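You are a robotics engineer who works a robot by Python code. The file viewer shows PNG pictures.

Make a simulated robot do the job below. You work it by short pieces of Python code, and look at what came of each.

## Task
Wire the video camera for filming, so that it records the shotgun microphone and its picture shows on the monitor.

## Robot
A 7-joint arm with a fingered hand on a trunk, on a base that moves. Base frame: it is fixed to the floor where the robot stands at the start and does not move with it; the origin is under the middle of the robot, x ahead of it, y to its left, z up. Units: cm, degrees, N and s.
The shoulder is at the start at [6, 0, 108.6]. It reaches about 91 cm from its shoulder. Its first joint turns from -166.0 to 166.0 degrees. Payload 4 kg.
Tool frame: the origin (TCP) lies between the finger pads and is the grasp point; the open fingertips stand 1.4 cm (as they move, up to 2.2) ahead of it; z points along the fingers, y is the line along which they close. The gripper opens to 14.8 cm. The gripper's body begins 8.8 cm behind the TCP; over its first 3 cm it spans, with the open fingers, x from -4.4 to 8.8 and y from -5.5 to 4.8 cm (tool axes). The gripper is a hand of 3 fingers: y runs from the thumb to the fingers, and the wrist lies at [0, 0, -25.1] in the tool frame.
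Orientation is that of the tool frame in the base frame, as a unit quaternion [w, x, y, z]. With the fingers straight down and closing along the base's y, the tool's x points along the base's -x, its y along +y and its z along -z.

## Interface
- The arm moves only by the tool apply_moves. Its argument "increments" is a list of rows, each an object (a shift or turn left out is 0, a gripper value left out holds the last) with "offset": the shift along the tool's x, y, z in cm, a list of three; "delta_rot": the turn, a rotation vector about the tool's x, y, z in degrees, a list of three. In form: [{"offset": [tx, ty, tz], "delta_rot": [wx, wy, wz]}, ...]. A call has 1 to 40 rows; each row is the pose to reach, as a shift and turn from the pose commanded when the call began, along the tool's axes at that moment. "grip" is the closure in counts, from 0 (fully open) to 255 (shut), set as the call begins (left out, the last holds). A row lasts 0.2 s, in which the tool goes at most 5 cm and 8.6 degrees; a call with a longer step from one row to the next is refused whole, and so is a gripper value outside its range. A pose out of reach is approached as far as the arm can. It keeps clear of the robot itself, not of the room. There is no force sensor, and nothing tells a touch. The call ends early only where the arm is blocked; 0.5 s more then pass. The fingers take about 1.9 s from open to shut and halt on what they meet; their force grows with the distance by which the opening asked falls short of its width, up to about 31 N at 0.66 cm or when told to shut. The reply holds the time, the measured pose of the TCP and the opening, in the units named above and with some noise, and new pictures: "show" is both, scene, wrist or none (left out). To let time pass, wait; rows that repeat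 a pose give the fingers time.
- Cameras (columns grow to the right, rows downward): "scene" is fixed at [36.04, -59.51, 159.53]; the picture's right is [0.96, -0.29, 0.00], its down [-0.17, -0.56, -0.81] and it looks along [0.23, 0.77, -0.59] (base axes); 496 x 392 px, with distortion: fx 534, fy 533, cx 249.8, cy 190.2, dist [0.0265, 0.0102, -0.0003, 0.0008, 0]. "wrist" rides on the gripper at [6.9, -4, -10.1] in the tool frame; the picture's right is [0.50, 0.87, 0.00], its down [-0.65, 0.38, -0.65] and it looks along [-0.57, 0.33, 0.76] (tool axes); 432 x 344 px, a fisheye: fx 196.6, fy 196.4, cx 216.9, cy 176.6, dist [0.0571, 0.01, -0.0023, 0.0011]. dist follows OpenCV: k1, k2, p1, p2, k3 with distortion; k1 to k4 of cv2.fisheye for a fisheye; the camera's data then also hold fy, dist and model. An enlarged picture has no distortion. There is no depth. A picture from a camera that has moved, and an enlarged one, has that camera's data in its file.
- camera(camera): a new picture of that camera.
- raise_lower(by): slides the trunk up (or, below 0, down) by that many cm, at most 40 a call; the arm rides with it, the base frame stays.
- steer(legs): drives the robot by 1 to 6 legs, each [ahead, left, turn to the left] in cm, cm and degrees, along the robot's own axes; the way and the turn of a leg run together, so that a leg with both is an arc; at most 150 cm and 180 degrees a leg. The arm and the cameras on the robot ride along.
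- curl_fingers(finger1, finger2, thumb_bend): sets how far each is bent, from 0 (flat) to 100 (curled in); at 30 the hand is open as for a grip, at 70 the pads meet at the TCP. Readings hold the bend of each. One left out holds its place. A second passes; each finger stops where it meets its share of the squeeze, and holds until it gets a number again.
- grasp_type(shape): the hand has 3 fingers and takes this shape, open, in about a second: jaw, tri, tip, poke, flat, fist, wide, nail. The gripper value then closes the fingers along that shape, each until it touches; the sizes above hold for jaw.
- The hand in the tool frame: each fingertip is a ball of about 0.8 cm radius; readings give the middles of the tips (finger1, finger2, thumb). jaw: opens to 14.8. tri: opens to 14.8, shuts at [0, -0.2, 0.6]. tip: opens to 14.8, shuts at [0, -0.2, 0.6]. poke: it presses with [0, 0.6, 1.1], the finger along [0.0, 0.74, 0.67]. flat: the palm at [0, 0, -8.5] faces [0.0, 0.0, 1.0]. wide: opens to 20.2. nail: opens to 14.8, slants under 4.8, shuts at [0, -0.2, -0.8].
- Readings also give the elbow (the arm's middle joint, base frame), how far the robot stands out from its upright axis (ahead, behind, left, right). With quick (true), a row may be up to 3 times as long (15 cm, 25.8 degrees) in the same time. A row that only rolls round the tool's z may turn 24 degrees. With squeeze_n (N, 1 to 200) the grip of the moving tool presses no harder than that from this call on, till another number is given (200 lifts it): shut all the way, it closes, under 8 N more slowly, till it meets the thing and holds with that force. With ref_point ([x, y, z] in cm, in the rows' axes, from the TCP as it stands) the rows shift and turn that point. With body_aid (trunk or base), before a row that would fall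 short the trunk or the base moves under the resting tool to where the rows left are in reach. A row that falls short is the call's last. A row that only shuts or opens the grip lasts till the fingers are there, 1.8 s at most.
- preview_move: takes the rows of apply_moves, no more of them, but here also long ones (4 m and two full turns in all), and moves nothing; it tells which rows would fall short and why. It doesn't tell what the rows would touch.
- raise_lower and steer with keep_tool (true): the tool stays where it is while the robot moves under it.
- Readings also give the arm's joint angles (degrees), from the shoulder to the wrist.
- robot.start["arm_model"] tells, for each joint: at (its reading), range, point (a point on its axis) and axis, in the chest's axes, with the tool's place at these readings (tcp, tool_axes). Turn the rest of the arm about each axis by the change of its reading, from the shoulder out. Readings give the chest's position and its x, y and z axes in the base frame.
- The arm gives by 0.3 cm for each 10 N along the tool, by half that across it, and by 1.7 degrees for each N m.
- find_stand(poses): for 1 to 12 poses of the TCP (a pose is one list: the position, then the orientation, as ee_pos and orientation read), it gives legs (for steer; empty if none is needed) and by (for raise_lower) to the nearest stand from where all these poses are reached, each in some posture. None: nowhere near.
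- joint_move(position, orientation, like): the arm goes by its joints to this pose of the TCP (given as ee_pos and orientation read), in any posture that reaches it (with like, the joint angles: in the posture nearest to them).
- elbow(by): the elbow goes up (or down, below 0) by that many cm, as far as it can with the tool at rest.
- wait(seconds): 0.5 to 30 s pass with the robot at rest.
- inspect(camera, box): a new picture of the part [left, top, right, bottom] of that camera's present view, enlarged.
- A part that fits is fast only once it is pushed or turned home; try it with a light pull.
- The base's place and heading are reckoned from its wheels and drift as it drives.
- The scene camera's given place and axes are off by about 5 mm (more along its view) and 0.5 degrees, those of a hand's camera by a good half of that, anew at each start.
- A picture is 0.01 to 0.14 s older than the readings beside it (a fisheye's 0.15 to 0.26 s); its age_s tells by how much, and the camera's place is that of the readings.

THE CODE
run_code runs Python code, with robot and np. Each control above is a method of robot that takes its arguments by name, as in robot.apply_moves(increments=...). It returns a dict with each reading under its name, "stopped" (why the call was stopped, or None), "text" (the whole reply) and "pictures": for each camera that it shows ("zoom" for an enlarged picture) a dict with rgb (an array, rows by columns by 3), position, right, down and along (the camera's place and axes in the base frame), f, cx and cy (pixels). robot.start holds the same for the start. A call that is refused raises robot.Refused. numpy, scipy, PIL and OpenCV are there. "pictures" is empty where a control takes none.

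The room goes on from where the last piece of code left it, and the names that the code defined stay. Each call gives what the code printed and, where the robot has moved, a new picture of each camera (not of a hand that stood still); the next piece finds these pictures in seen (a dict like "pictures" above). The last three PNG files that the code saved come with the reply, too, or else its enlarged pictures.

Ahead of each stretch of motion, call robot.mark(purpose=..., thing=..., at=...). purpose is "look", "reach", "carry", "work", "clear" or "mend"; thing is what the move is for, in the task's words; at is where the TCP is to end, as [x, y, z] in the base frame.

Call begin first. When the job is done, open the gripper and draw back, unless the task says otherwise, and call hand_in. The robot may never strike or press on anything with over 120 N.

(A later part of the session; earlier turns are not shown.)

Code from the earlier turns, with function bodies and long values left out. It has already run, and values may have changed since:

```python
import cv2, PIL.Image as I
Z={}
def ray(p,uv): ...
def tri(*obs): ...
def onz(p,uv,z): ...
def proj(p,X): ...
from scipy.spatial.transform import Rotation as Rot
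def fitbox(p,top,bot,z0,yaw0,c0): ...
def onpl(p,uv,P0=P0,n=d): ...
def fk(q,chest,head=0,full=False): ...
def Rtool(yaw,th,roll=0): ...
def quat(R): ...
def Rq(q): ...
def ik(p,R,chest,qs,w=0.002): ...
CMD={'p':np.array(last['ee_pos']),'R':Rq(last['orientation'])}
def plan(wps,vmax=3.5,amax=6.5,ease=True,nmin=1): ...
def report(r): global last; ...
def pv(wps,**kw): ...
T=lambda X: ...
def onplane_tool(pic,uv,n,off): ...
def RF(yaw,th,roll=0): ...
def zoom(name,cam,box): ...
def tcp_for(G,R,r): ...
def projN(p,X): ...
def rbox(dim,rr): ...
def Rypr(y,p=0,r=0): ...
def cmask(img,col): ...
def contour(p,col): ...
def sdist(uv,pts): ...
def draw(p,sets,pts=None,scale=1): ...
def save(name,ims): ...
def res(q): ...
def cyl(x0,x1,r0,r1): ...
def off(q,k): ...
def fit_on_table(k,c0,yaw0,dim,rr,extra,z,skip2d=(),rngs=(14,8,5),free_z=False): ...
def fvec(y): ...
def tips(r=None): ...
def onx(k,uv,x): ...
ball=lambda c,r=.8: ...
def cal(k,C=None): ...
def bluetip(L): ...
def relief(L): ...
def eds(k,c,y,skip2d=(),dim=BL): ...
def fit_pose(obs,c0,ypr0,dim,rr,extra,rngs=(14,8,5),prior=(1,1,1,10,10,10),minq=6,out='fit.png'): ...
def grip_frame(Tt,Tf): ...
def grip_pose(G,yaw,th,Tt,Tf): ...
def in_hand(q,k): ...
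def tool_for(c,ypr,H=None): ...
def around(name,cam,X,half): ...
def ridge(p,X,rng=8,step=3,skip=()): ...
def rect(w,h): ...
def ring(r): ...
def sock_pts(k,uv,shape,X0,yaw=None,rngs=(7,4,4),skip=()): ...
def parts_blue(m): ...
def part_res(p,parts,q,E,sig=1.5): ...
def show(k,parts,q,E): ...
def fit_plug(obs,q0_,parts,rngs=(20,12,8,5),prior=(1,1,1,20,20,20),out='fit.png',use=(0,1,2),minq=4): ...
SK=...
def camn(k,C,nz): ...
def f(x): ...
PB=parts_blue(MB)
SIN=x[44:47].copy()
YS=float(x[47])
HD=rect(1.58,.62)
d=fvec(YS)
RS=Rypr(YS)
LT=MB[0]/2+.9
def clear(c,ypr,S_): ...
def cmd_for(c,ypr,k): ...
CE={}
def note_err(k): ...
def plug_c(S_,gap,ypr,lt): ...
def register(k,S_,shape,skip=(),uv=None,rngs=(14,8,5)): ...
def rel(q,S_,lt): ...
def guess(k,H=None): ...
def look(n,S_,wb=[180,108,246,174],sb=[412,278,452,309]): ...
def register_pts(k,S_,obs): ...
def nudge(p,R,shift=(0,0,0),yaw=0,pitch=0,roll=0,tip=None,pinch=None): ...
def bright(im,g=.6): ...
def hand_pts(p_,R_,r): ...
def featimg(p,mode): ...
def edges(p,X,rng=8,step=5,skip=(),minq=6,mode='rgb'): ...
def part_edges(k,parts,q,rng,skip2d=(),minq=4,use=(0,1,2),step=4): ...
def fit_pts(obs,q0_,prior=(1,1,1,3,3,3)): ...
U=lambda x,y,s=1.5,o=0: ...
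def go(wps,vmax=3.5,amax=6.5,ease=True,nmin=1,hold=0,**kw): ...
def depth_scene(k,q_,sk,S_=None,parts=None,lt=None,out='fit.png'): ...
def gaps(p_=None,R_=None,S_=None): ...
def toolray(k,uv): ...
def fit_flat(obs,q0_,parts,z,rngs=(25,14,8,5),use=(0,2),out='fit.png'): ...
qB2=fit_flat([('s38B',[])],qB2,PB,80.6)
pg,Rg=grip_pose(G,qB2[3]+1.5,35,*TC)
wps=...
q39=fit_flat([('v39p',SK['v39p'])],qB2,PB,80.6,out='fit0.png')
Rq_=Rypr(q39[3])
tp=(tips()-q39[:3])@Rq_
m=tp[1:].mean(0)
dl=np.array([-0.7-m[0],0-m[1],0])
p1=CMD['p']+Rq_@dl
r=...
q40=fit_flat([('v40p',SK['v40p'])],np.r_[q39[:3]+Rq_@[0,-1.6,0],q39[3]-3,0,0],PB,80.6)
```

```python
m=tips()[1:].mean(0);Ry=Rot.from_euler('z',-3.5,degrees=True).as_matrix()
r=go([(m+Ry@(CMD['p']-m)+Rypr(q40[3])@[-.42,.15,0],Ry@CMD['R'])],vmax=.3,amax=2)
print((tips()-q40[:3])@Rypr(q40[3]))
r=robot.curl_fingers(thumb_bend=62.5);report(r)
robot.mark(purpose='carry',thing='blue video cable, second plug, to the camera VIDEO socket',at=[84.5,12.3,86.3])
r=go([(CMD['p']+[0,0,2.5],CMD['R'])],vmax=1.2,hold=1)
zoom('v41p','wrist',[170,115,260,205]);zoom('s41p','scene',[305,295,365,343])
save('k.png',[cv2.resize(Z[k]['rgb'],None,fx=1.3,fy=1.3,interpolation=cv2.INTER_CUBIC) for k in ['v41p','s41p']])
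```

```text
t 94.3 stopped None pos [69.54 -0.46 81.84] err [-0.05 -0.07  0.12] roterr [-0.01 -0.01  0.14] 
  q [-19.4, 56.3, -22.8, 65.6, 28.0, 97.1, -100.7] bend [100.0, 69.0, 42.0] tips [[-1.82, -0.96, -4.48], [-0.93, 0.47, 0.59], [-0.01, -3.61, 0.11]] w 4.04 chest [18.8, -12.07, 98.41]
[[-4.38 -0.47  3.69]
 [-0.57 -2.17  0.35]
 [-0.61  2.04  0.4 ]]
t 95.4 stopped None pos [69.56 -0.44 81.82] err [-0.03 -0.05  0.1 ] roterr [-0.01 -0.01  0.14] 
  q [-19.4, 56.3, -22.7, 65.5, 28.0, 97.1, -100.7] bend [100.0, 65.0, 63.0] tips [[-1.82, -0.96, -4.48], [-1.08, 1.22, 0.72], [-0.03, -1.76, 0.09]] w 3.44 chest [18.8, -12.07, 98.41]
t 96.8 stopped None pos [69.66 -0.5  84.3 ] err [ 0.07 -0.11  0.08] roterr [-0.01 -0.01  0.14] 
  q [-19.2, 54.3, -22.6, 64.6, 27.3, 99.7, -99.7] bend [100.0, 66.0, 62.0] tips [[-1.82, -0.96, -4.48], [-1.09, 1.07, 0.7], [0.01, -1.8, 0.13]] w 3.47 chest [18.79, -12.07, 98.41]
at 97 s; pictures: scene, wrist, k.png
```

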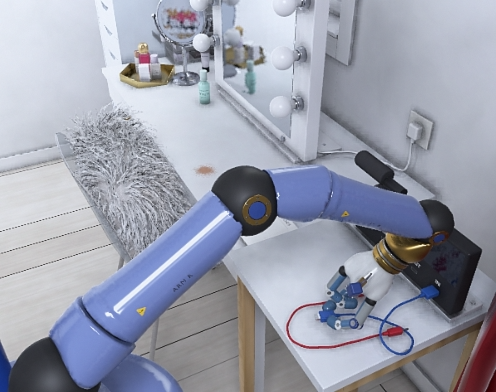

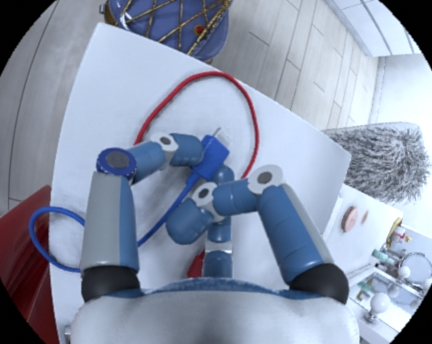

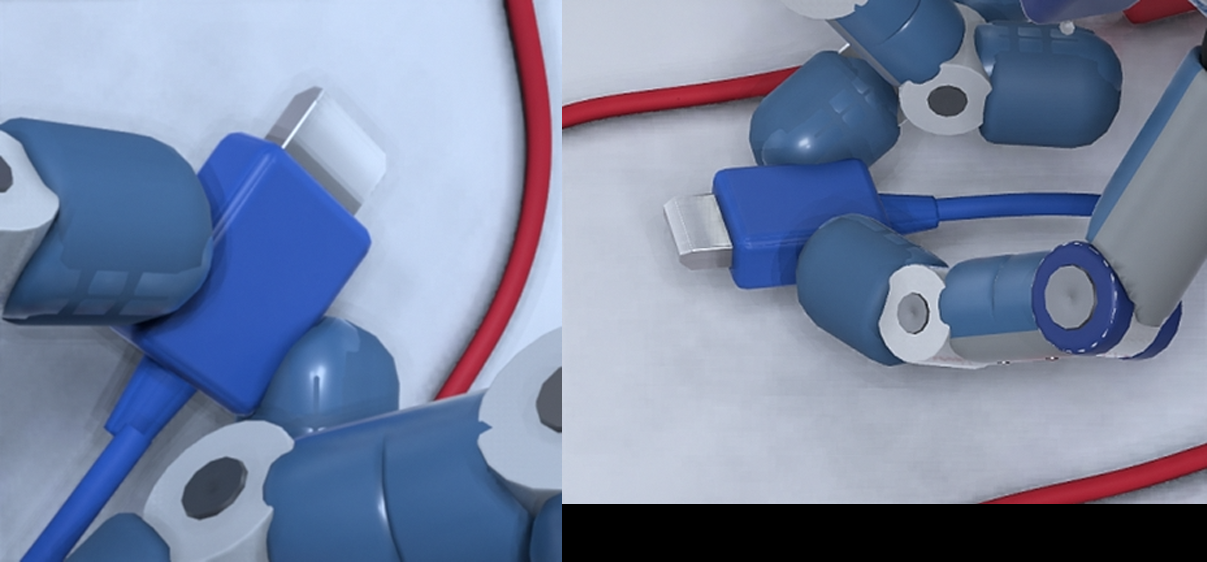

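```python
SK['v41p']=[[(0,85),(120,100),(165,140),(168,210),(130,255),(0,260)],[(105,370),(160,315),(240,325),(240,432),(105,432)]];SK['s41p']=[[(175,210),(195,165),(240,160),(300,205),(300,290),(190,270)]]
g=guess('v41p');q41,Es=fit_plug([(k,SK[k]) for k in('v41p','s41p')],g+[0,0,0,-6,0,5],PB,rngs=(25,20,12,8,5),prior=(1,1,1,20,20,20));print(g,q41,(tips()-q41[:3])@Rypr(*q41[3:]))
HOLD=in_hand(q41,'v41p')
SVID=onpl(cal('sC'),(263,299),SIN,d);SMIC=onpl(cal('sC'),(213,253),SIN,d);SOUT=onpl(cal('sC'),(246,144),SIN,d);print(SVID,SMIC,SOUT)
# the wrist picture taken on the way in gives a second ray to VIDEO
clear(SVID-d*1.4,(YS,0,0),SVID)
```

```text
[ 69.2   -0.52  83.06 176.26   2.85  11.61] [ 69.49  -0.65  83.16 169.82   1.74  12.7 ] [[-4.26  1.27  3.52]
 [-0.37 -1.47  0.54]
 [-0.4   1.65  0.32]]
[88.6  13.73 84.92] [87.93 17.62 84.93] [88.09 16.68 92.44]
  knuckle [-1.28  0.7   6.2 ] gap 0.28
  finger base [-3.7   1.81 10.39] gap 2.5
  camera [-2.4   9.16 11.15] gap 1.0
  body [-7.34  2.53  9.53] gap 2.14
  f2 [-1.77 -1.47  0.54] gap 0.77
  thumb [-1.8   1.65  0.32] gap 0.8
at 97 s; pictures: fit.png
```

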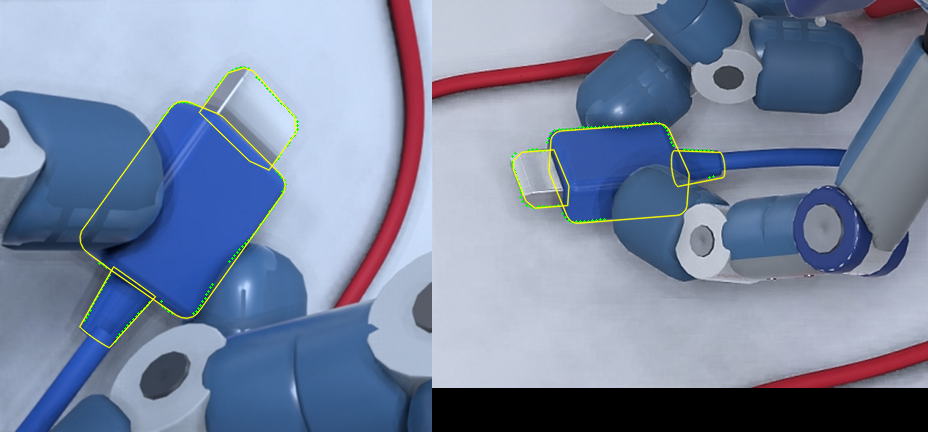

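```python
CE['v41p']=(np.array([.1,-.12,.09]),np.eye(3))
ypr=(YS,1,0)
wps=[tool_for((70.5,1,88.5),(150,0,12)),tool_for((73,5,91),(105,0,10)),tool_for((77,9.5,90.5),(55,0,6)),tool_for((81,12,87.5),(20,0,2)),cmd_for(plug_c(SVID,2.0,ypr,LT),ypr,'v41p')]
pv(wps,vmax=3,amax=7)
for p_,R_ in wps: print(p_,'wrist',p_+R_@[0,0,-25.1],'cam',p_+R_@[7.4,-4.3,-10.8])
r=go(wps,vmax=3,amax=7,hold=3)
zoom('v42p','wrist',[175,80,285,190]);note_err('v42p');zoom('s42p','scene',[350,215,400,255]);zoom('s42w','scene',[280,230,470,380])
```

```text
25 every row is in reach
fingertips at the last pose, as now bent (base frame): [[79.9, 13.6, 88.3], [84.3, 11.5, 85.4], [83.7, 14.6, 85.2]]
[70.67  1.09 89.64] wrist [ 81.96  -7.25 110.45] cam [ 68.02  -5.39 101.51]
[73.15  4.93 92.15] wrist [ 74.53  -9.13 112.89] cam [ 66.29   2.12 103.77]
[76.97  9.39 91.65] wrist [ 65.91   0.12 112.18] cam [ 69.77  13.29 102.73]
[80.89 12.   88.65] wrist [ 66.02  12.09 108.87] cam [76.96 20.03 99.14]
[84.14 13.17 85.94] wrist [ 69.05  16.5  105.72] cam [81.44 22.1  96.09]
t 102.5 stopped None pos [84.34 13.29 86.08] err [0.2  0.12 0.14] roterr [ 0.03 -0.09 -0.35] 
  q [-71.8, 61.6, -68.5, 85.9, 49.5, 36.0, 62.8] bend [100.0, 66.0, 62.0] tips [[-1.82, -0.96, -4.48], [-1.16, 0.98, 0.71], [0.0, -1.79, 0.01]] w 3.46 chest [18.87, -12.09, 98.66]
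at 103 s; pictures: scene, wrist, 241_zoom.png, 242_zoom.png, 243_zoom.png
```

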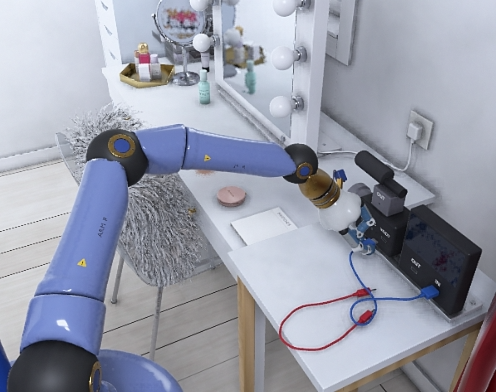

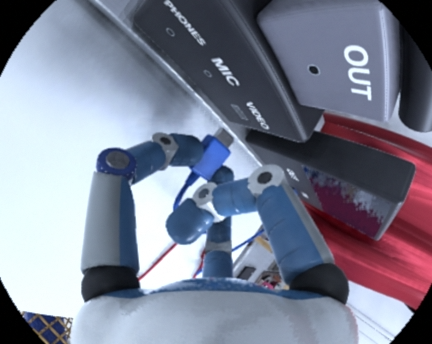

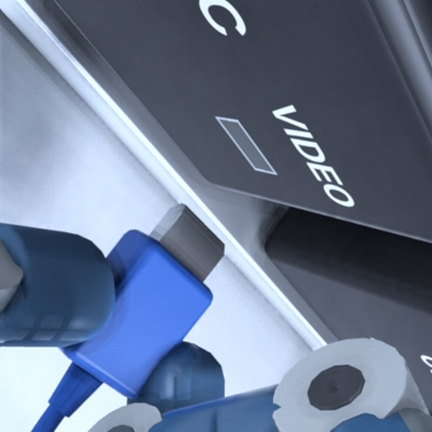

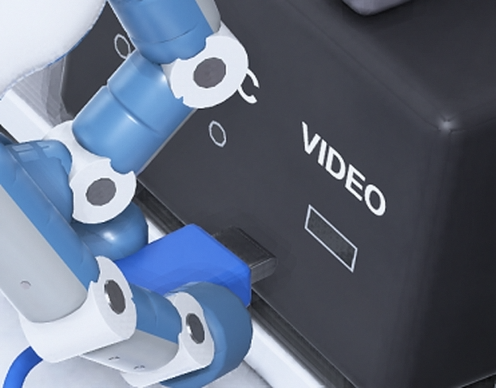

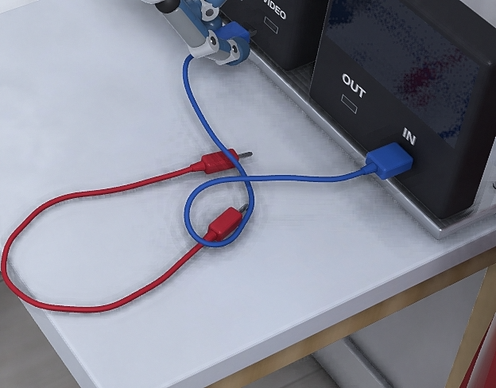

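```python
zoom('v42v','wrist',[222,96,256,130]);zoom('v42m','wrist',[194,60,222,88]);zoom('v42o','wrist',[297,53,331,87]);zoom('v42h','wrist',[156,18,184,46])
zoom('s42o','scene',[368,188,390,206]);zoom('s42v','scene',[368,222,396,245])
save('k.png',[Z[k]['rgb'] for k in ['v42v','v42m','v42o']]);save('k2.png',[Z[k]['rgb'] for k in ['v42h','s42o','s42v']])
```

```text
at 103 s; pictures: k.png, k2.png
```

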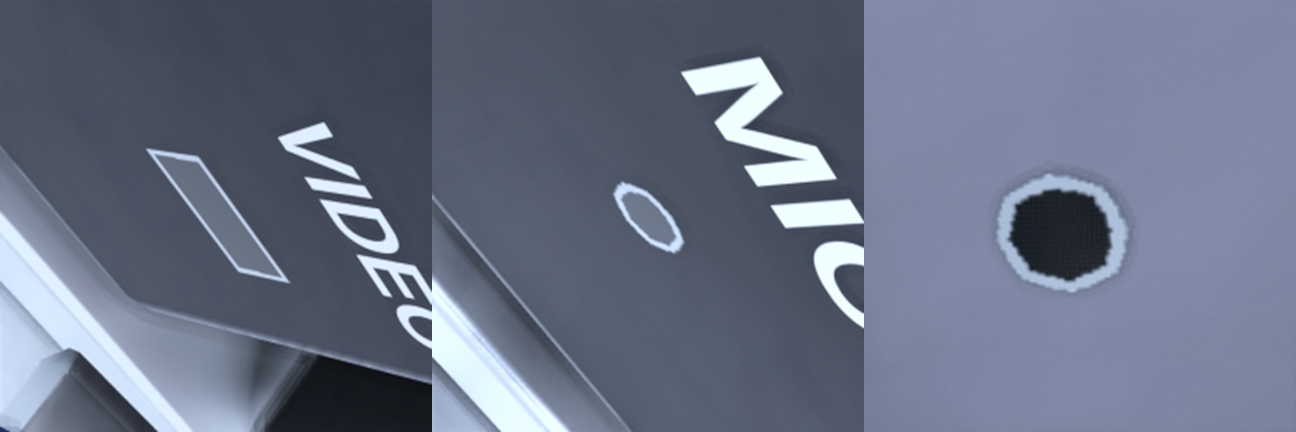

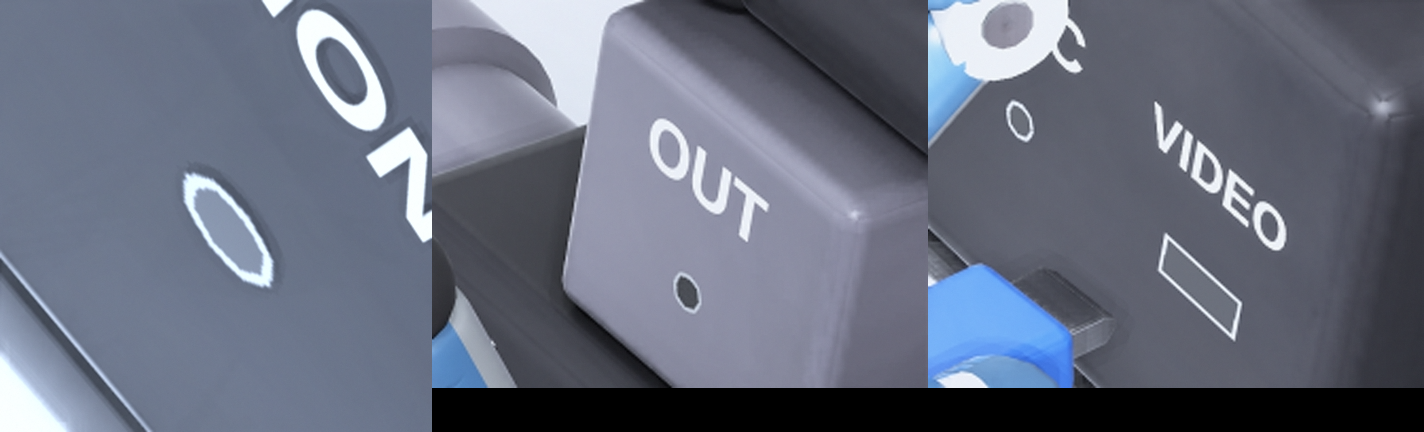

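```python
res_={}
for n,a,b in [('VIDEO',('v42v',(219,216)),('s42v',(272,286))),('MIC',('v42m',(216.5,217.5)),('s42v',(91.5,121))),('OUT',('v42o',(198.5,234)),('s42o',(255,293))),('PHONES',('v42h',(228,229)),('sC',(171,214)))]:
    X,e=tri((cal(a[0]),a[1]),(cal(b[0]),b[1]));res_[n]=X;print(n,X,e,RS.T@(X-SIN))
SVID=res_['VIDEO'];SMIC=res_['MIC'];SOUT=res_['OUT']
im1=register('v42p',SVID,HD,uv=(246,145));im2=register('s42p',SVID,HD,uv=(330,238));save('k.png',[im1,im2])
SK['v42p']=[[(0,215),(95,230),(120,280),(110,335),(60,355),(0,355)]];SK['s42p']=[[(0,200),(110,250),(150,295),(200,278),(250,295),(260,350),(200,388),(0,388)]]
g=guess('v42p');rel(g,SVID,LT)
q42,Es=fit_plug([('v42pr',SK['v42p']),('s42pr',SK['s42p'])],g,PB,rngs=(20,14,10,7,5),minq=3);t=rel(q42,SVID,LT)
print((tips()-q42[:3])@Rypr(*q42[3:]))
```

```text
VIDEO [88.63 13.75 84.85] [0.03, 0.03] [ 0.03 15.58  0.58]
MIC [87.96 17.7  84.83] [0.03, 0.03] [ 0.04 19.59  0.55]
OUT [88.6  17.43 91.77] [0.0, 0.0] [ 0.63 19.21  7.49]
PHONES [87.37 21.18 84.81] [0.05, 0.05] [ 0.07 23.12  0.54]
v42p shift [ 0.03 -0.    0.02] 53
s42p shift [-0.01  0.   -0.01] 55
tip rel. socket (in, left, up) [-1.89  0.19  0.12] yaw -0.4 pitch 1.1 roll 0.0
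tip rel. socket (in, left, up) [-1.97  0.13  0.46] yaw 1.4 pitch 7.1 roll -5.5
[[-3.76  1.15  3.97]
 [-0.37 -1.31  0.28]
 [-0.31  1.77  0.52]]
at 103 s; pictures: k.png, fit.png
```

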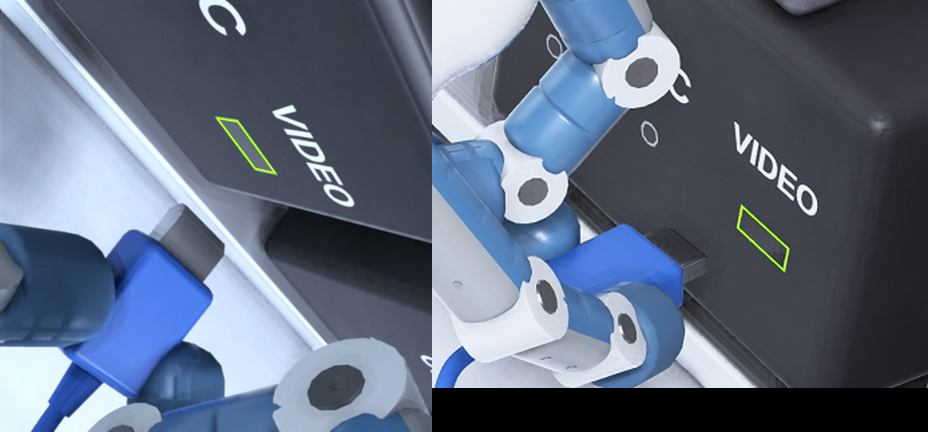

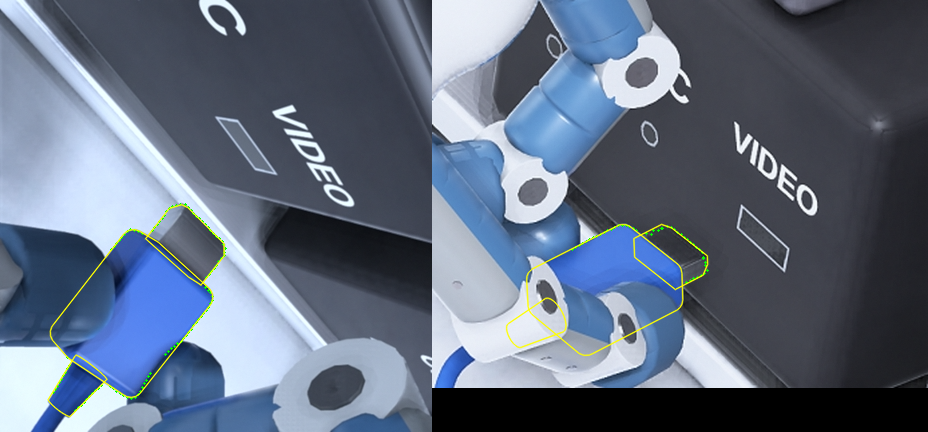

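```python
for n,u,dp in [('cam top R',(316,247),0),('cam top L',(163,113),0),('micbox br',(280,201),.6),('micbox tr',(293,122),.6),('micbox tl',(221,66),.6)]: print(n,RS.T@(onpl(cal('sC'),u,SVID+d*dp,d)-SVID))
HOLD=in_hand(q42,'v42p');clear(SVID-d*1.4,(YS,1.5,0),SVID)
def correct(q,S_,lt,gap,ypr=None):
    """command that turns and shifts the plug from its measured pose q to the wanted one"""
    ypr=ypr or (YS,0,0);c=plug_c(S_,gap,ypr,lt);Rd=Rypr(*ypr)@Rypr(*q[3:]).T
    return c+Rd@(CMD['p']-q[:3]),Rd@CMD['R']
tg=correct(q42,SVID,LT,.35,(YS,1.5,0))
robot.mark(purpose='work',thing='blue plug into the camera VIDEO socket',at=[float(v) for v in tg[0]+d*1.5])
r=go([tg],vmax=.7,amax=2.5,hold=3)
look(43,SVID,[185,108,257,180],[362,222,398,251])
```

```text
cam top R [-0.   -2.68  5.32]
cam top L [0.   9.17 5.38]
micbox br [0.6  0.72 5.45]
micbox tr [ 0.6   0.85 10.09]
micbox tl [0.6  6.22 9.94]
  knuckle [-0.71  0.24  6.12] gap -0.29
  finger base [-2.76  1.   10.58] gap 1.56
  camera [-1.19  8.2  11.91] gap -0.21
  body [-6.43  1.87 10.08] gap 1.23
  f2 [-1.78 -1.31  0.27] gap 0.78
  thumb [-1.73  1.77  0.52] gap 0.73
t 104.5 stopped None pos [85.99 13.15 85.74] err [ 0.15 -0.16  0.01] roterr [-0.04  0.06 -0.46] 
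  q [-63.5, 61.8, -65.9, 76.4, 51.1, 45.8, 62.9] bend [100.0, 66.0, 62.0] tips [[-1.82, -0.96, -4.48], [-1.16, 0.98, 0.71], [0.0, -1.79, 0.01]] w 3.46 chest [18.9, -12.08, 98.43]
at 105 s; pictures: scene, wrist, k.png
```

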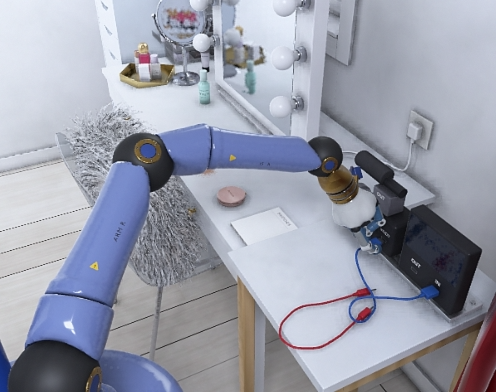

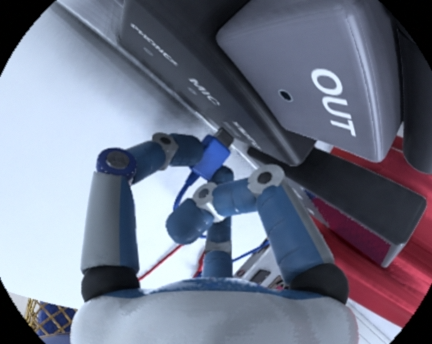

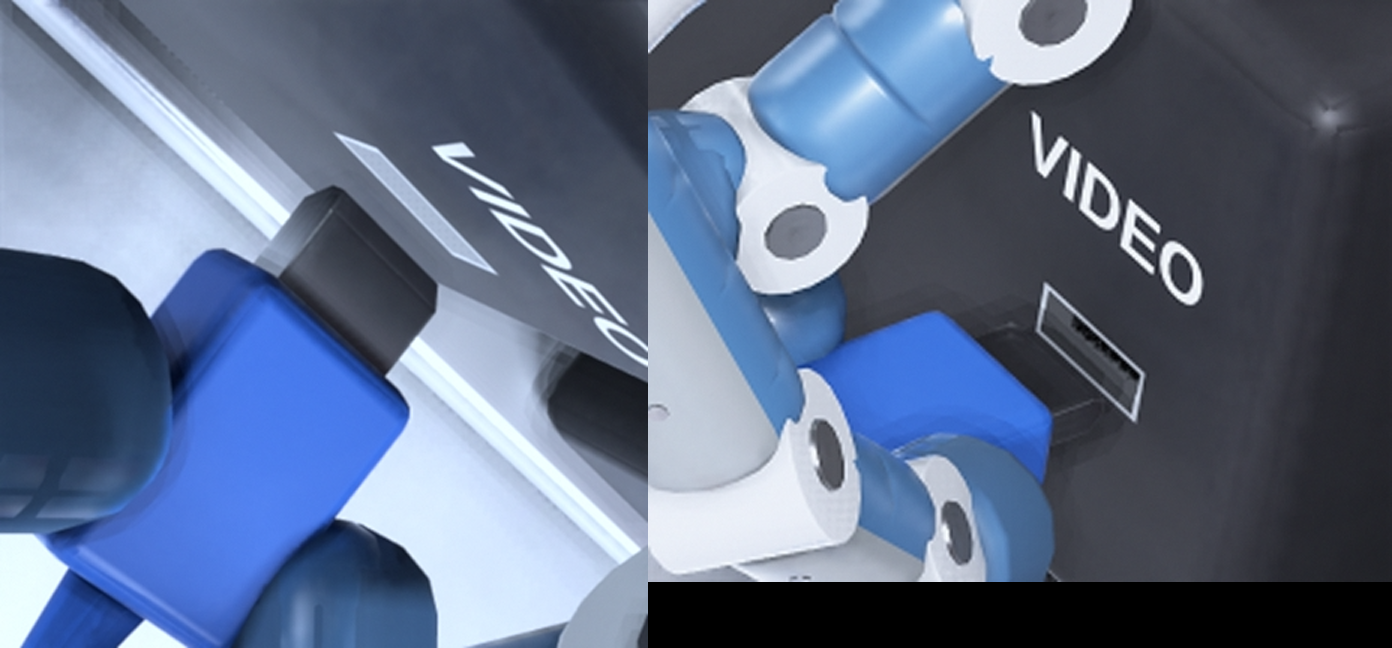

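```python
register_pts('v43p',SVID,[((.83,-.34),U(334,132)),((.83,.34),U(377,148)),((-.83,.34),U(497,274)),((-.83,-.34),U(459,260))])
register_pts('s43p',SVID,[((.83,.34),U(1044,283,o=648)),((-.83,.34),U(1145,374,o=648)),((-.83,-.34),U(1137,424,o=648)),((.83,-.34),U(1035,332,o=648))])
SK['v43p']=[[(0,160),(85,175),(120,235),(115,310),(65,360),(0,360)]];SK['s43p']=[[(0,150),(105,240),(150,305),(200,283),(250,300),(275,360),(200,388),(0,388)]]
g=np.r_[plug_c(SVID,.4,(YS,1.5,0),LT),YS,1.5,0]
q43,Es=fit_plug([('v43pr',SK['v43p']),('s43pr',SK['s43p'])],g,PB,rngs=(20,14,10,7,5),minq=3);t=rel(q43,SVID,LT)
X,e=tri((cal({**Z['v42p'],**robot.camera(camera='wrist')['pictures']['wrist'],'cam':'wrist'}),(431,130)),(cal('sC'),(346,103)));print('mic rear end',RS.T@(X-SVID),e)
```

```text
v43p shift [0.04 0.02 0.  ] 2.9
s43p shift [-0.01  0.   -0.  ] 0.9
tip rel. socket (in, left, up) [-0.34  0.01 -0.09] yaw 0.5 pitch 2.3 roll 2.0
mic rear end [ 3.21  0.31 10.84] [0.15, 0.15]
at 105 s; pictures: fit.png
```

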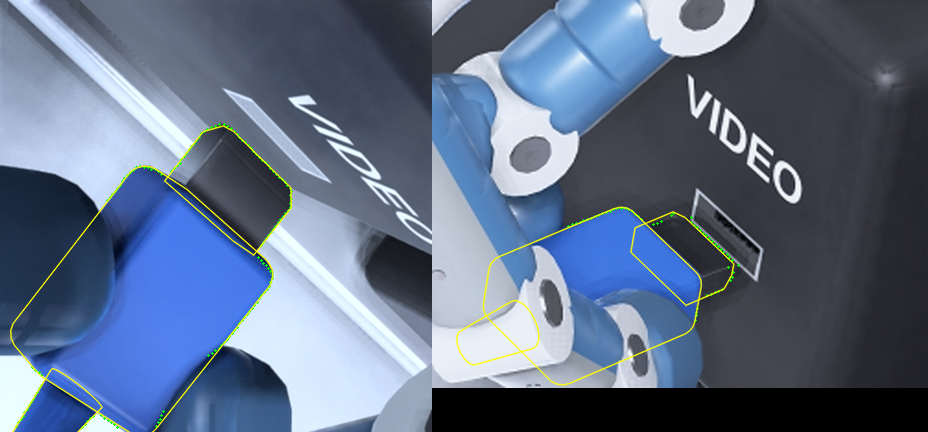

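```python
tipw=SVID+RS@t
a=nudge(CMD['p'],CMD['R'],(.22,-.01,.08),roll=-1.5,pitch=-.5,tip=tipw,pinch=tipw)
r=go([a,(a[0]+d*.72,a[1])],vmax=.2,hold=2)
def check(n,S_,sb,g,sk,wb=[190,112,250,172],parts=None,lt=None):
    look(n,S_,wb,sb)
    q=depth_scene('s%sp'%n,g,sk,S_=S_,parts=parts,lt=lt);gaps(S_=S_);print((tips()-q[:3])@Rypr(*q[3:]))
    save('k.png',[cv2.resize(bright(Z[k%n]['rgb']),None,fx=1.5,fy=1.5,interpolation=cv2.INTER_CUBIC) for k in ['v%sp','s%sp']]);return q
q44=check(44,SVID,[366,226,398,251],[.3,0,0,0],[[(0,130),(115,215),(160,280),(210,255),(270,275),(300,340),(200,388),(0,388)]])
```

```text
t 106.4 stopped None pos [86.73 13.41 86.12] err [-0.04 -0.08  0.29] roterr [-0.09 -0.21 -0.37] 
  q [-62.6, 63.5, -66.6, 72.8, 49.6, 47.8, 64.9] bend [100.0, 66.0, 62.0] tips [[-1.82, -0.96, -4.48], [-1.19, 1.02, 0.66], [-0.02, -1.89, -0.01]] w 3.46 chest [18.85, -12.09, 98.43]
depth 0.253 ypr [-0.52 -0.44  0.21] [0.01 0.01]
camera gap 0.54 [-1.72  8.55 12.07] knuckle gap 0.26 [-1.26  0.26  6.31]
[[-3.83  1.07  4.01]
 [-0.36 -1.51  0.54]
 [-0.34  1.7   0.62]]
at 106 s; pictures: scene, wrist, fit.png, k.png
```

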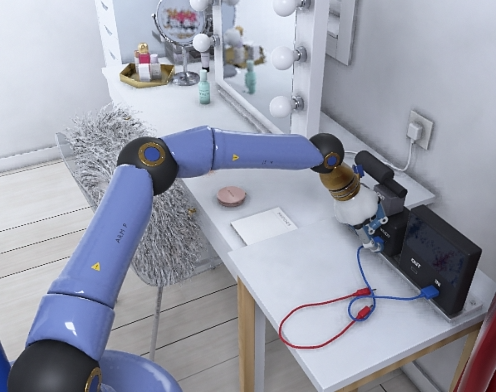

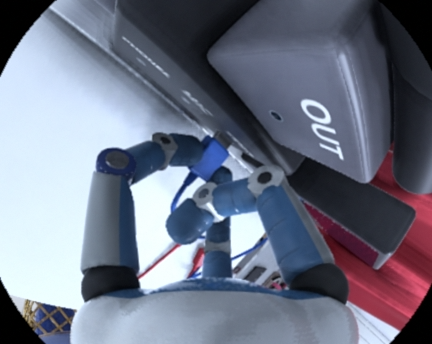

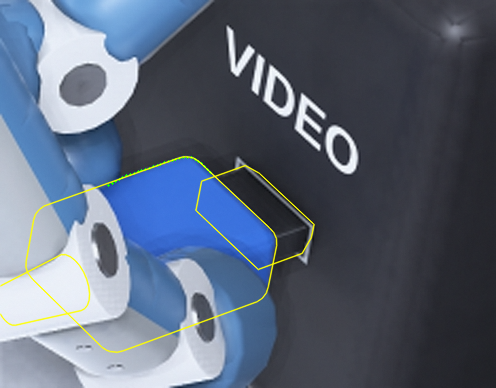

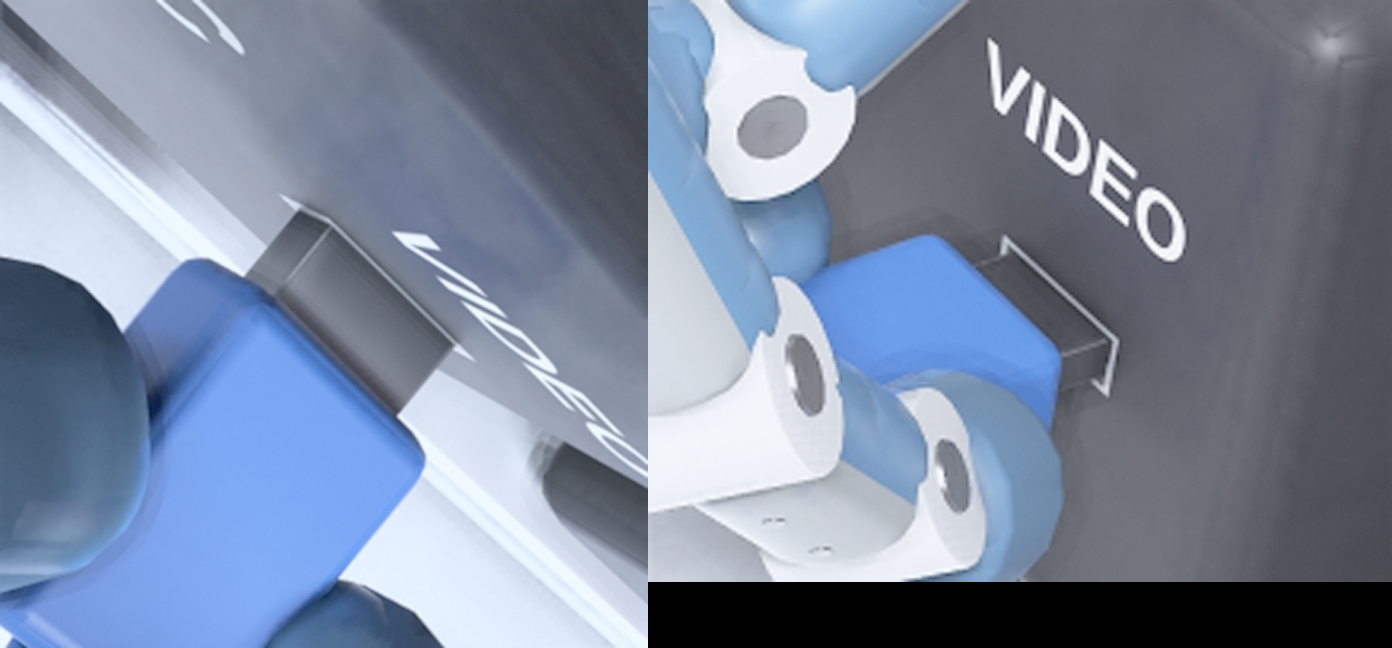

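```python
r=go([nudge(CMD['p'],CMD['R'],(.6,0,.03),yaw=1.5,pitch=4.5,tip=SVID)],vmax=.2,amax=1.5,hold=2)
q45=check(45,SVID,[366,226,398,251],[.5,0,0,0],[[(0,130),(135,195),(185,270),(230,245),(290,265),(320,340),(200,388),(0,388)]])
```

```text
t 108.1 stopped None pos [87.17 13.54 86.08] err [-0.17  0.01  0.18] roterr [ 0.11 -0.   -0.35] 
  q [-64.3, 62.0, -65.4, 77.7, 51.7, 40.4, 61.4] bend [100.0, 65.0, 62.0] tips [[-1.82, -0.96, -4.48], [-1.54, 0.77, 0.62], [-0.02, -1.89, -0.01]] w 3.47 chest [18.66, -12.0, 98.48]
depth 0.498 ypr [-0.26 -0.18  0.39] [0.02 0.02]
camera gap 1.15 [-2.31  8.55 12.04] knuckle gap 0.19 [-1.19  0.3   6.31]
[[-3.82  1.02  3.69]
 [-0.42 -1.36  0.26]
 [-0.12  1.74  0.55]]
at 108 s; pictures: scene, wrist, fit.png, k.png
```

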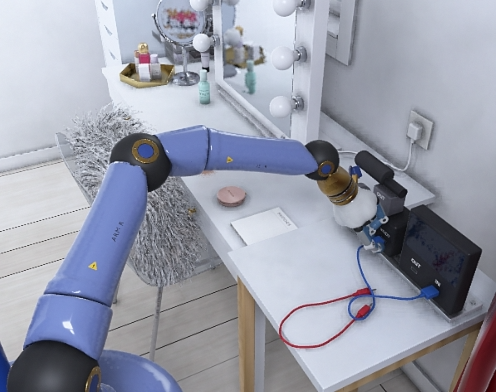

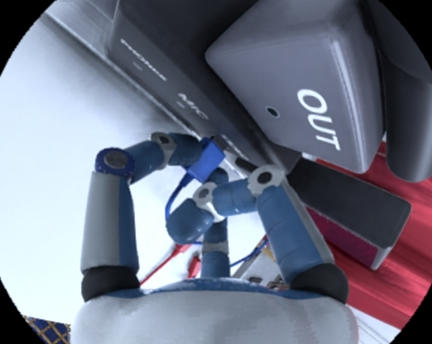

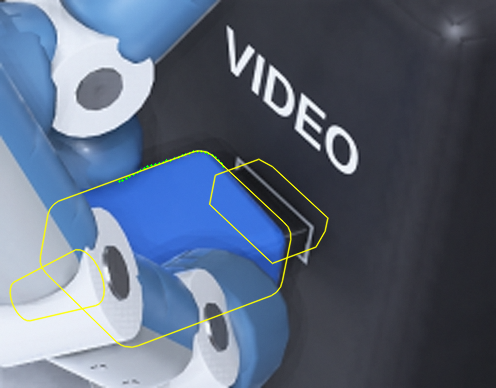

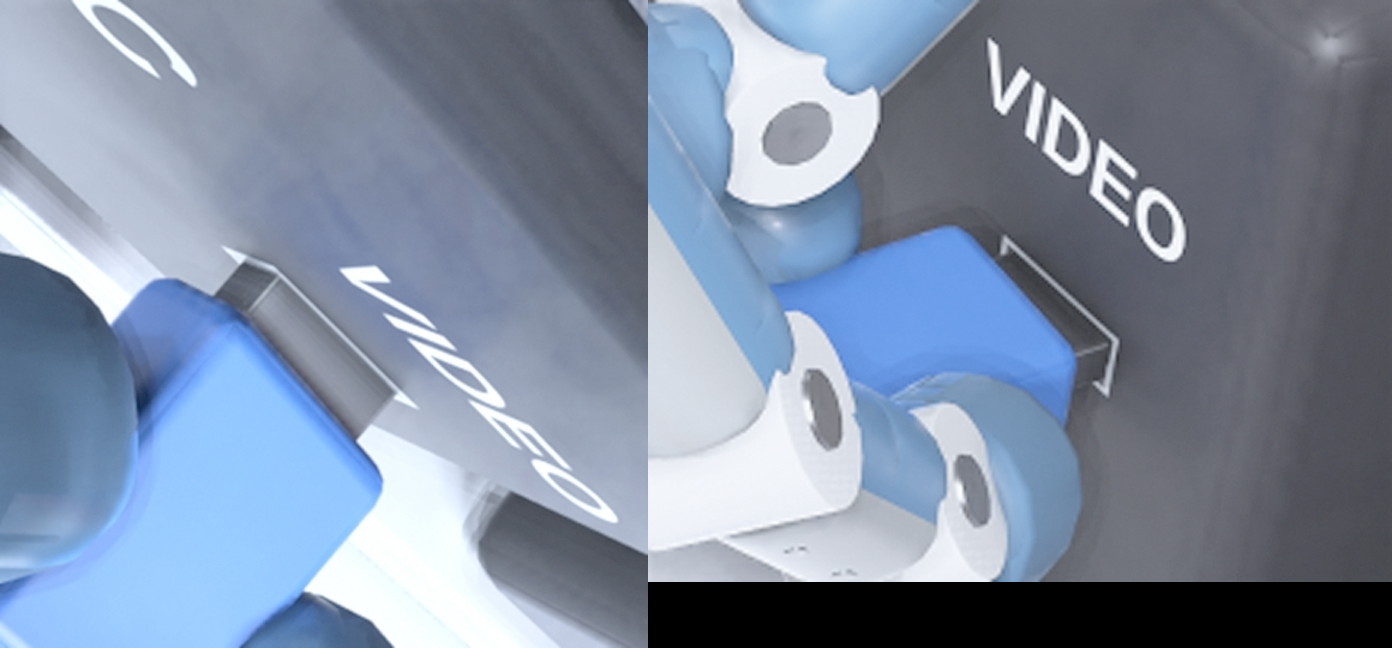

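```python
r=go([nudge(CMD['p'],CMD['R'],(.65,0,.15),yaw=1,pitch=5,tip=SVID)],vmax=.18,amax=1.5,hold=2)
q46=check(46,SVID,[366,226,398,251],[.8,0,0,0],[[(0,130),(150,190),(205,265),(250,235),(310,255),(340,340),(200,388),(0,388)]])
```

```text
t 109.8 stopped None pos [87.57 13.49 86.54] err [-0.36 -0.12  0.43] roterr [-0.21  0.32 -0.22] 
  q [-65.7, 60.8, -64.2, 81.8, 53.8, 32.7, 58.2] bend [100.0, 63.0, 61.0] tips [[-1.82, -0.96, -4.48], [-1.86, 0.56, 0.8], [-0.09, -1.93, 0.12]] w 3.52 chest [18.65, -12.0, 98.48]
depth 0.622 ypr [0.3  0.33 0.38] [0.02 0.01]
camera gap 1.75 [-2.96  8.45 12.36] knuckle gap 0.22 [-1.22  0.21  6.77]
[[-3.73  0.89  3.85]
 [-0.24 -1.43  0.3 ]
 [ 0.2   1.62  0.84]]
at 110 s; pictures: scene, wrist, fit.png, k.png
```

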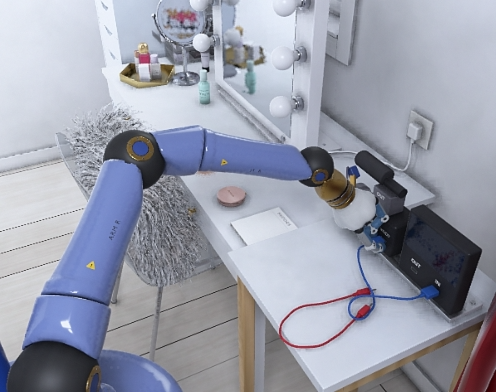

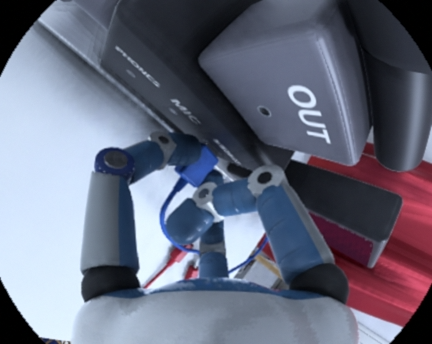

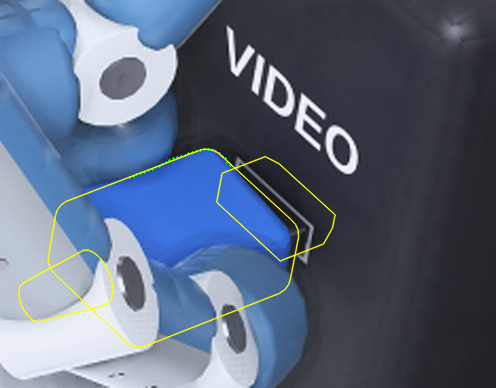

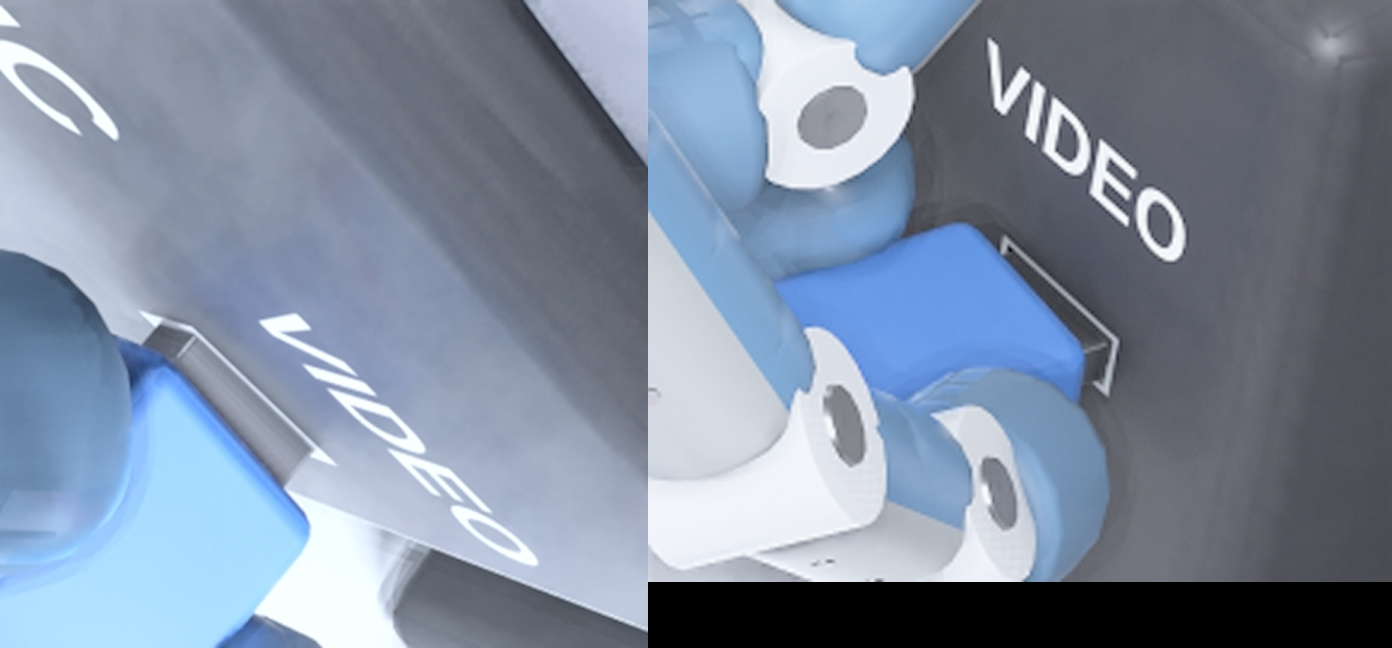

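```python
register_pts('v46p',SVID,[((.83,-.34),U(139,311)),((.83,.34),U(191,325)),((-.83,.34),U(337,467))]);Z['s46pr']=Z['s46p']
zoom('v46w','wrist',[168,130,232,194]);Z['v46wr']={**Z['v46w'],'position':Z['v46pr']['position']}
SK['v46w']=[[(0,0),(170,20),(225,90),(215,190),(150,250),(0,260)],[(160,400),(220,340),(320,350),(320,432),(160,432)]];SK['s46p']=[[(0,130),(110,220),(160,275),(215,250),(285,258),(320,340),(200,388),(0,388)]]
q46,Es=fit_plug([('v46wr',SK['v46w']),('s46pr',SK['s46p'])],q46+np.r_[-d*.05,-2,0,0],PB,rngs=(14,10,7,5),minq=3,use=(0,2));t=rel(q46,SVID,LT);print((tips()-q46[:3])@Rypr(*q46[3:]))
zoom('s46w','scene',[345,195,415,260]);save('k.png',[cv2.resize(Z['s46w']['rgb'],None,fx=1.5,fy=1.5,interpolation=cv2.INTER_CUBIC)])
```

```text
v46p shift [ 0.03 -0.01  0.02] 1.3
tip rel. socket (in, left, up) [ 0.58 -0.04  0.05] yaw -3.6 pitch 4.6 roll 8.9
[[-3.43  1.17  4.14]
 [-0.07 -1.45  0.68]
 [ 0.2   1.67  0.73]]
at 110 s; pictures: fit.png, k.png
```

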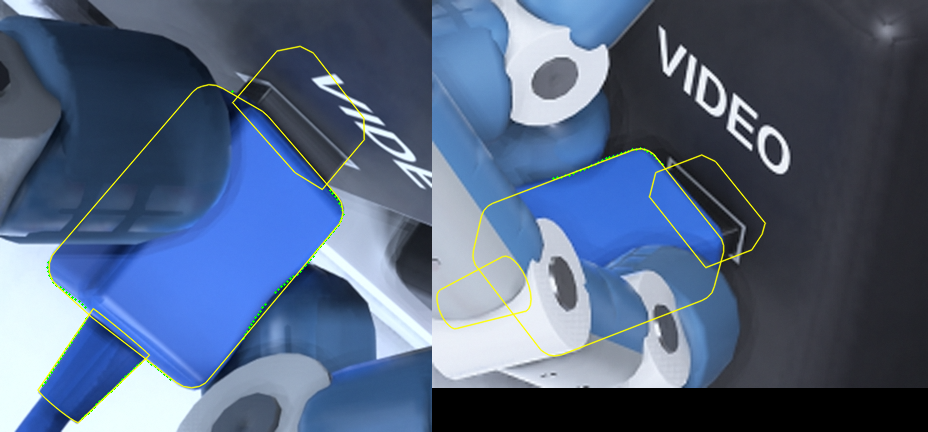

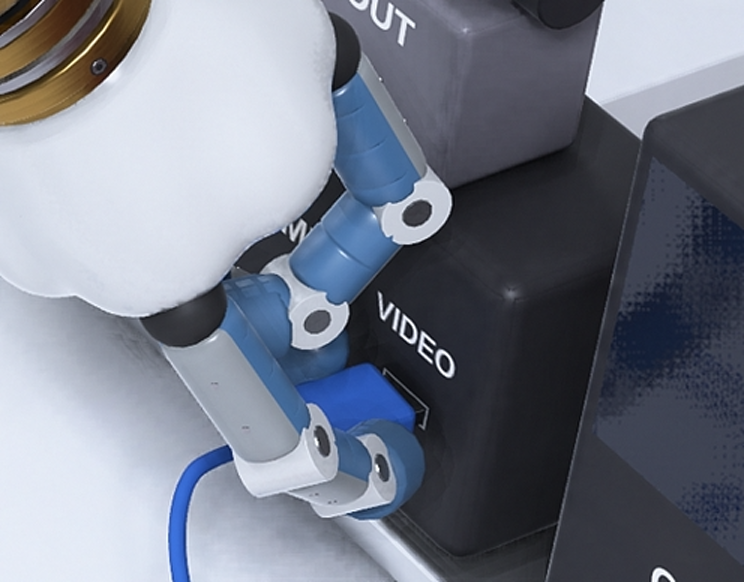

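```python
r=go([nudge(CMD['p'],CMD['R'],(.18,-.2,.22),roll=-3,tip=SVID)],vmax=.08,amax=.8,hold=2)
q47=check(47,SVID,[366,226,398,251],[.75,0,0,0],[[(0,130),(120,215),(175,280),(235,250),(300,258),(335,340),(200,388),(0,388)]])
```

```text
t 111.5 stopped None pos [87.81 13.57 86.48] err [-0.32  0.06  0.15] roterr [0.01 0.63 0.12] 
  q [-66.2, 62.7, -66.1, 80.0, 51.8, 34.2, 60.0] bend [100.0, 63.0, 61.0] tips [[-1.82, -0.96, -4.48], [-1.83, 0.6, 0.75], [-0.09, -1.93, 0.12]] w 3.53 chest [18.66, -11.97, 98.48]
depth 0.905 ypr [-0.12 -0.81 -0.32] [-0. -0.]
camera gap 1.5 [-2.72  8.97 11.89] knuckle gap -0.05 [-0.95  0.49  6.7 ]
[[-3.84  0.94  3.69]
 [-0.26 -1.47  0.35]
 [ 0.13  1.62  0.71]]
at 112 s; pictures: scene, wrist, fit.png, k.png
```

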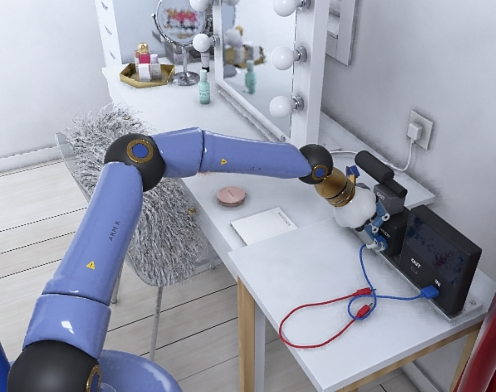

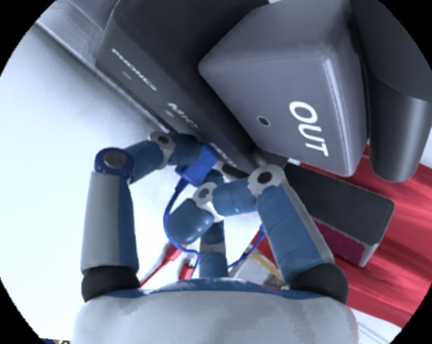

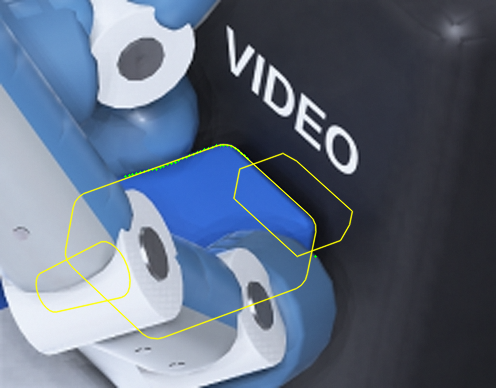

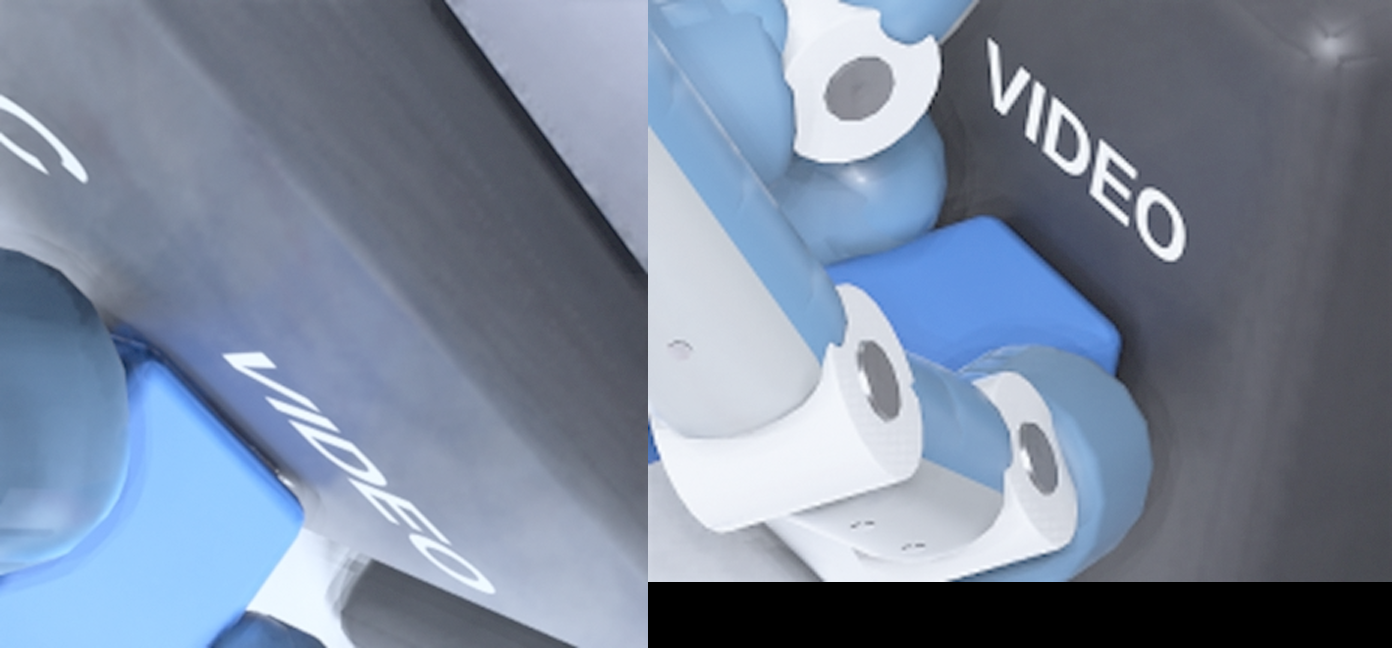

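```python
r=go([nudge(CMD['p'],CMD['R'],(-.6,0,-.05),tip=SVID)],vmax=.3)
robot.mark(purpose='clear',thing='blue plug in the camera VIDEO socket',at=[84,12,90])
r=robot.curl_fingers(finger2=59,thumb_bend=52);report(r)
q48=check(48,SVID,[364,224,400,253],[.87,0,0,0],[[(0,130),(110,240),(170,300),(235,275),(300,290),(335,388),(0,388)]],wb=[172,115,248,191])
zoom('s48w','scene',[325,270,405,335])
save('k2.png',[cv2.resize(Z['s48w']['rgb'],None,fx=1.8,fy=1.8,interpolation=cv2.INTER_CUBIC)])
```

```text
t 112.8 stopped None pos [87.7  13.45 86.39] err [0.16 0.04 0.11] roterr [ 0.1   0.02 -0.02] 
  q [-66.9, 62.2, -65.9, 81.4, 52.0, 32.9, 59.6] bend [100.0, 64.0, 61.0] tips [[-1.82, -0.96, -4.48], [-1.71, 0.69, 0.87], [-0.09, -1.93, 0.12]] w 3.53 chest [18.95, -12.05, 98.51]
t 113.8 stopped None pos [87.48 13.27 86.32] err [-0.06 -0.14  0.04] roterr [-0.   -0.01 -0.06] 
  q [-67.1, 62.1, -65.9, 81.8, 52.0, 32.7, 59.5] bend [100.0, 59.0, 41.0] tips [[-1.82, -0.96, -4.48], [-2.53, 1.42, 0.61], [0.03, -3.3, 0.0]] w 3.86 chest [18.91, -12.07, 98.51]
depth 0.9 ypr [ 1.47  0.59 -4.43] [-0.01 -0.01]
camera gap 1.96 [-3.18  8.76 11.69] knuckle gap 0.38 [-1.38  0.26  6.53]
[[-4.12  0.61  3.67]
 [-1.13 -2.64  0.12]
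 [-0.41  2.71  0.38]]
at 114 s; pictures: scene, wrist, fit.png, k.png, k2.png
```

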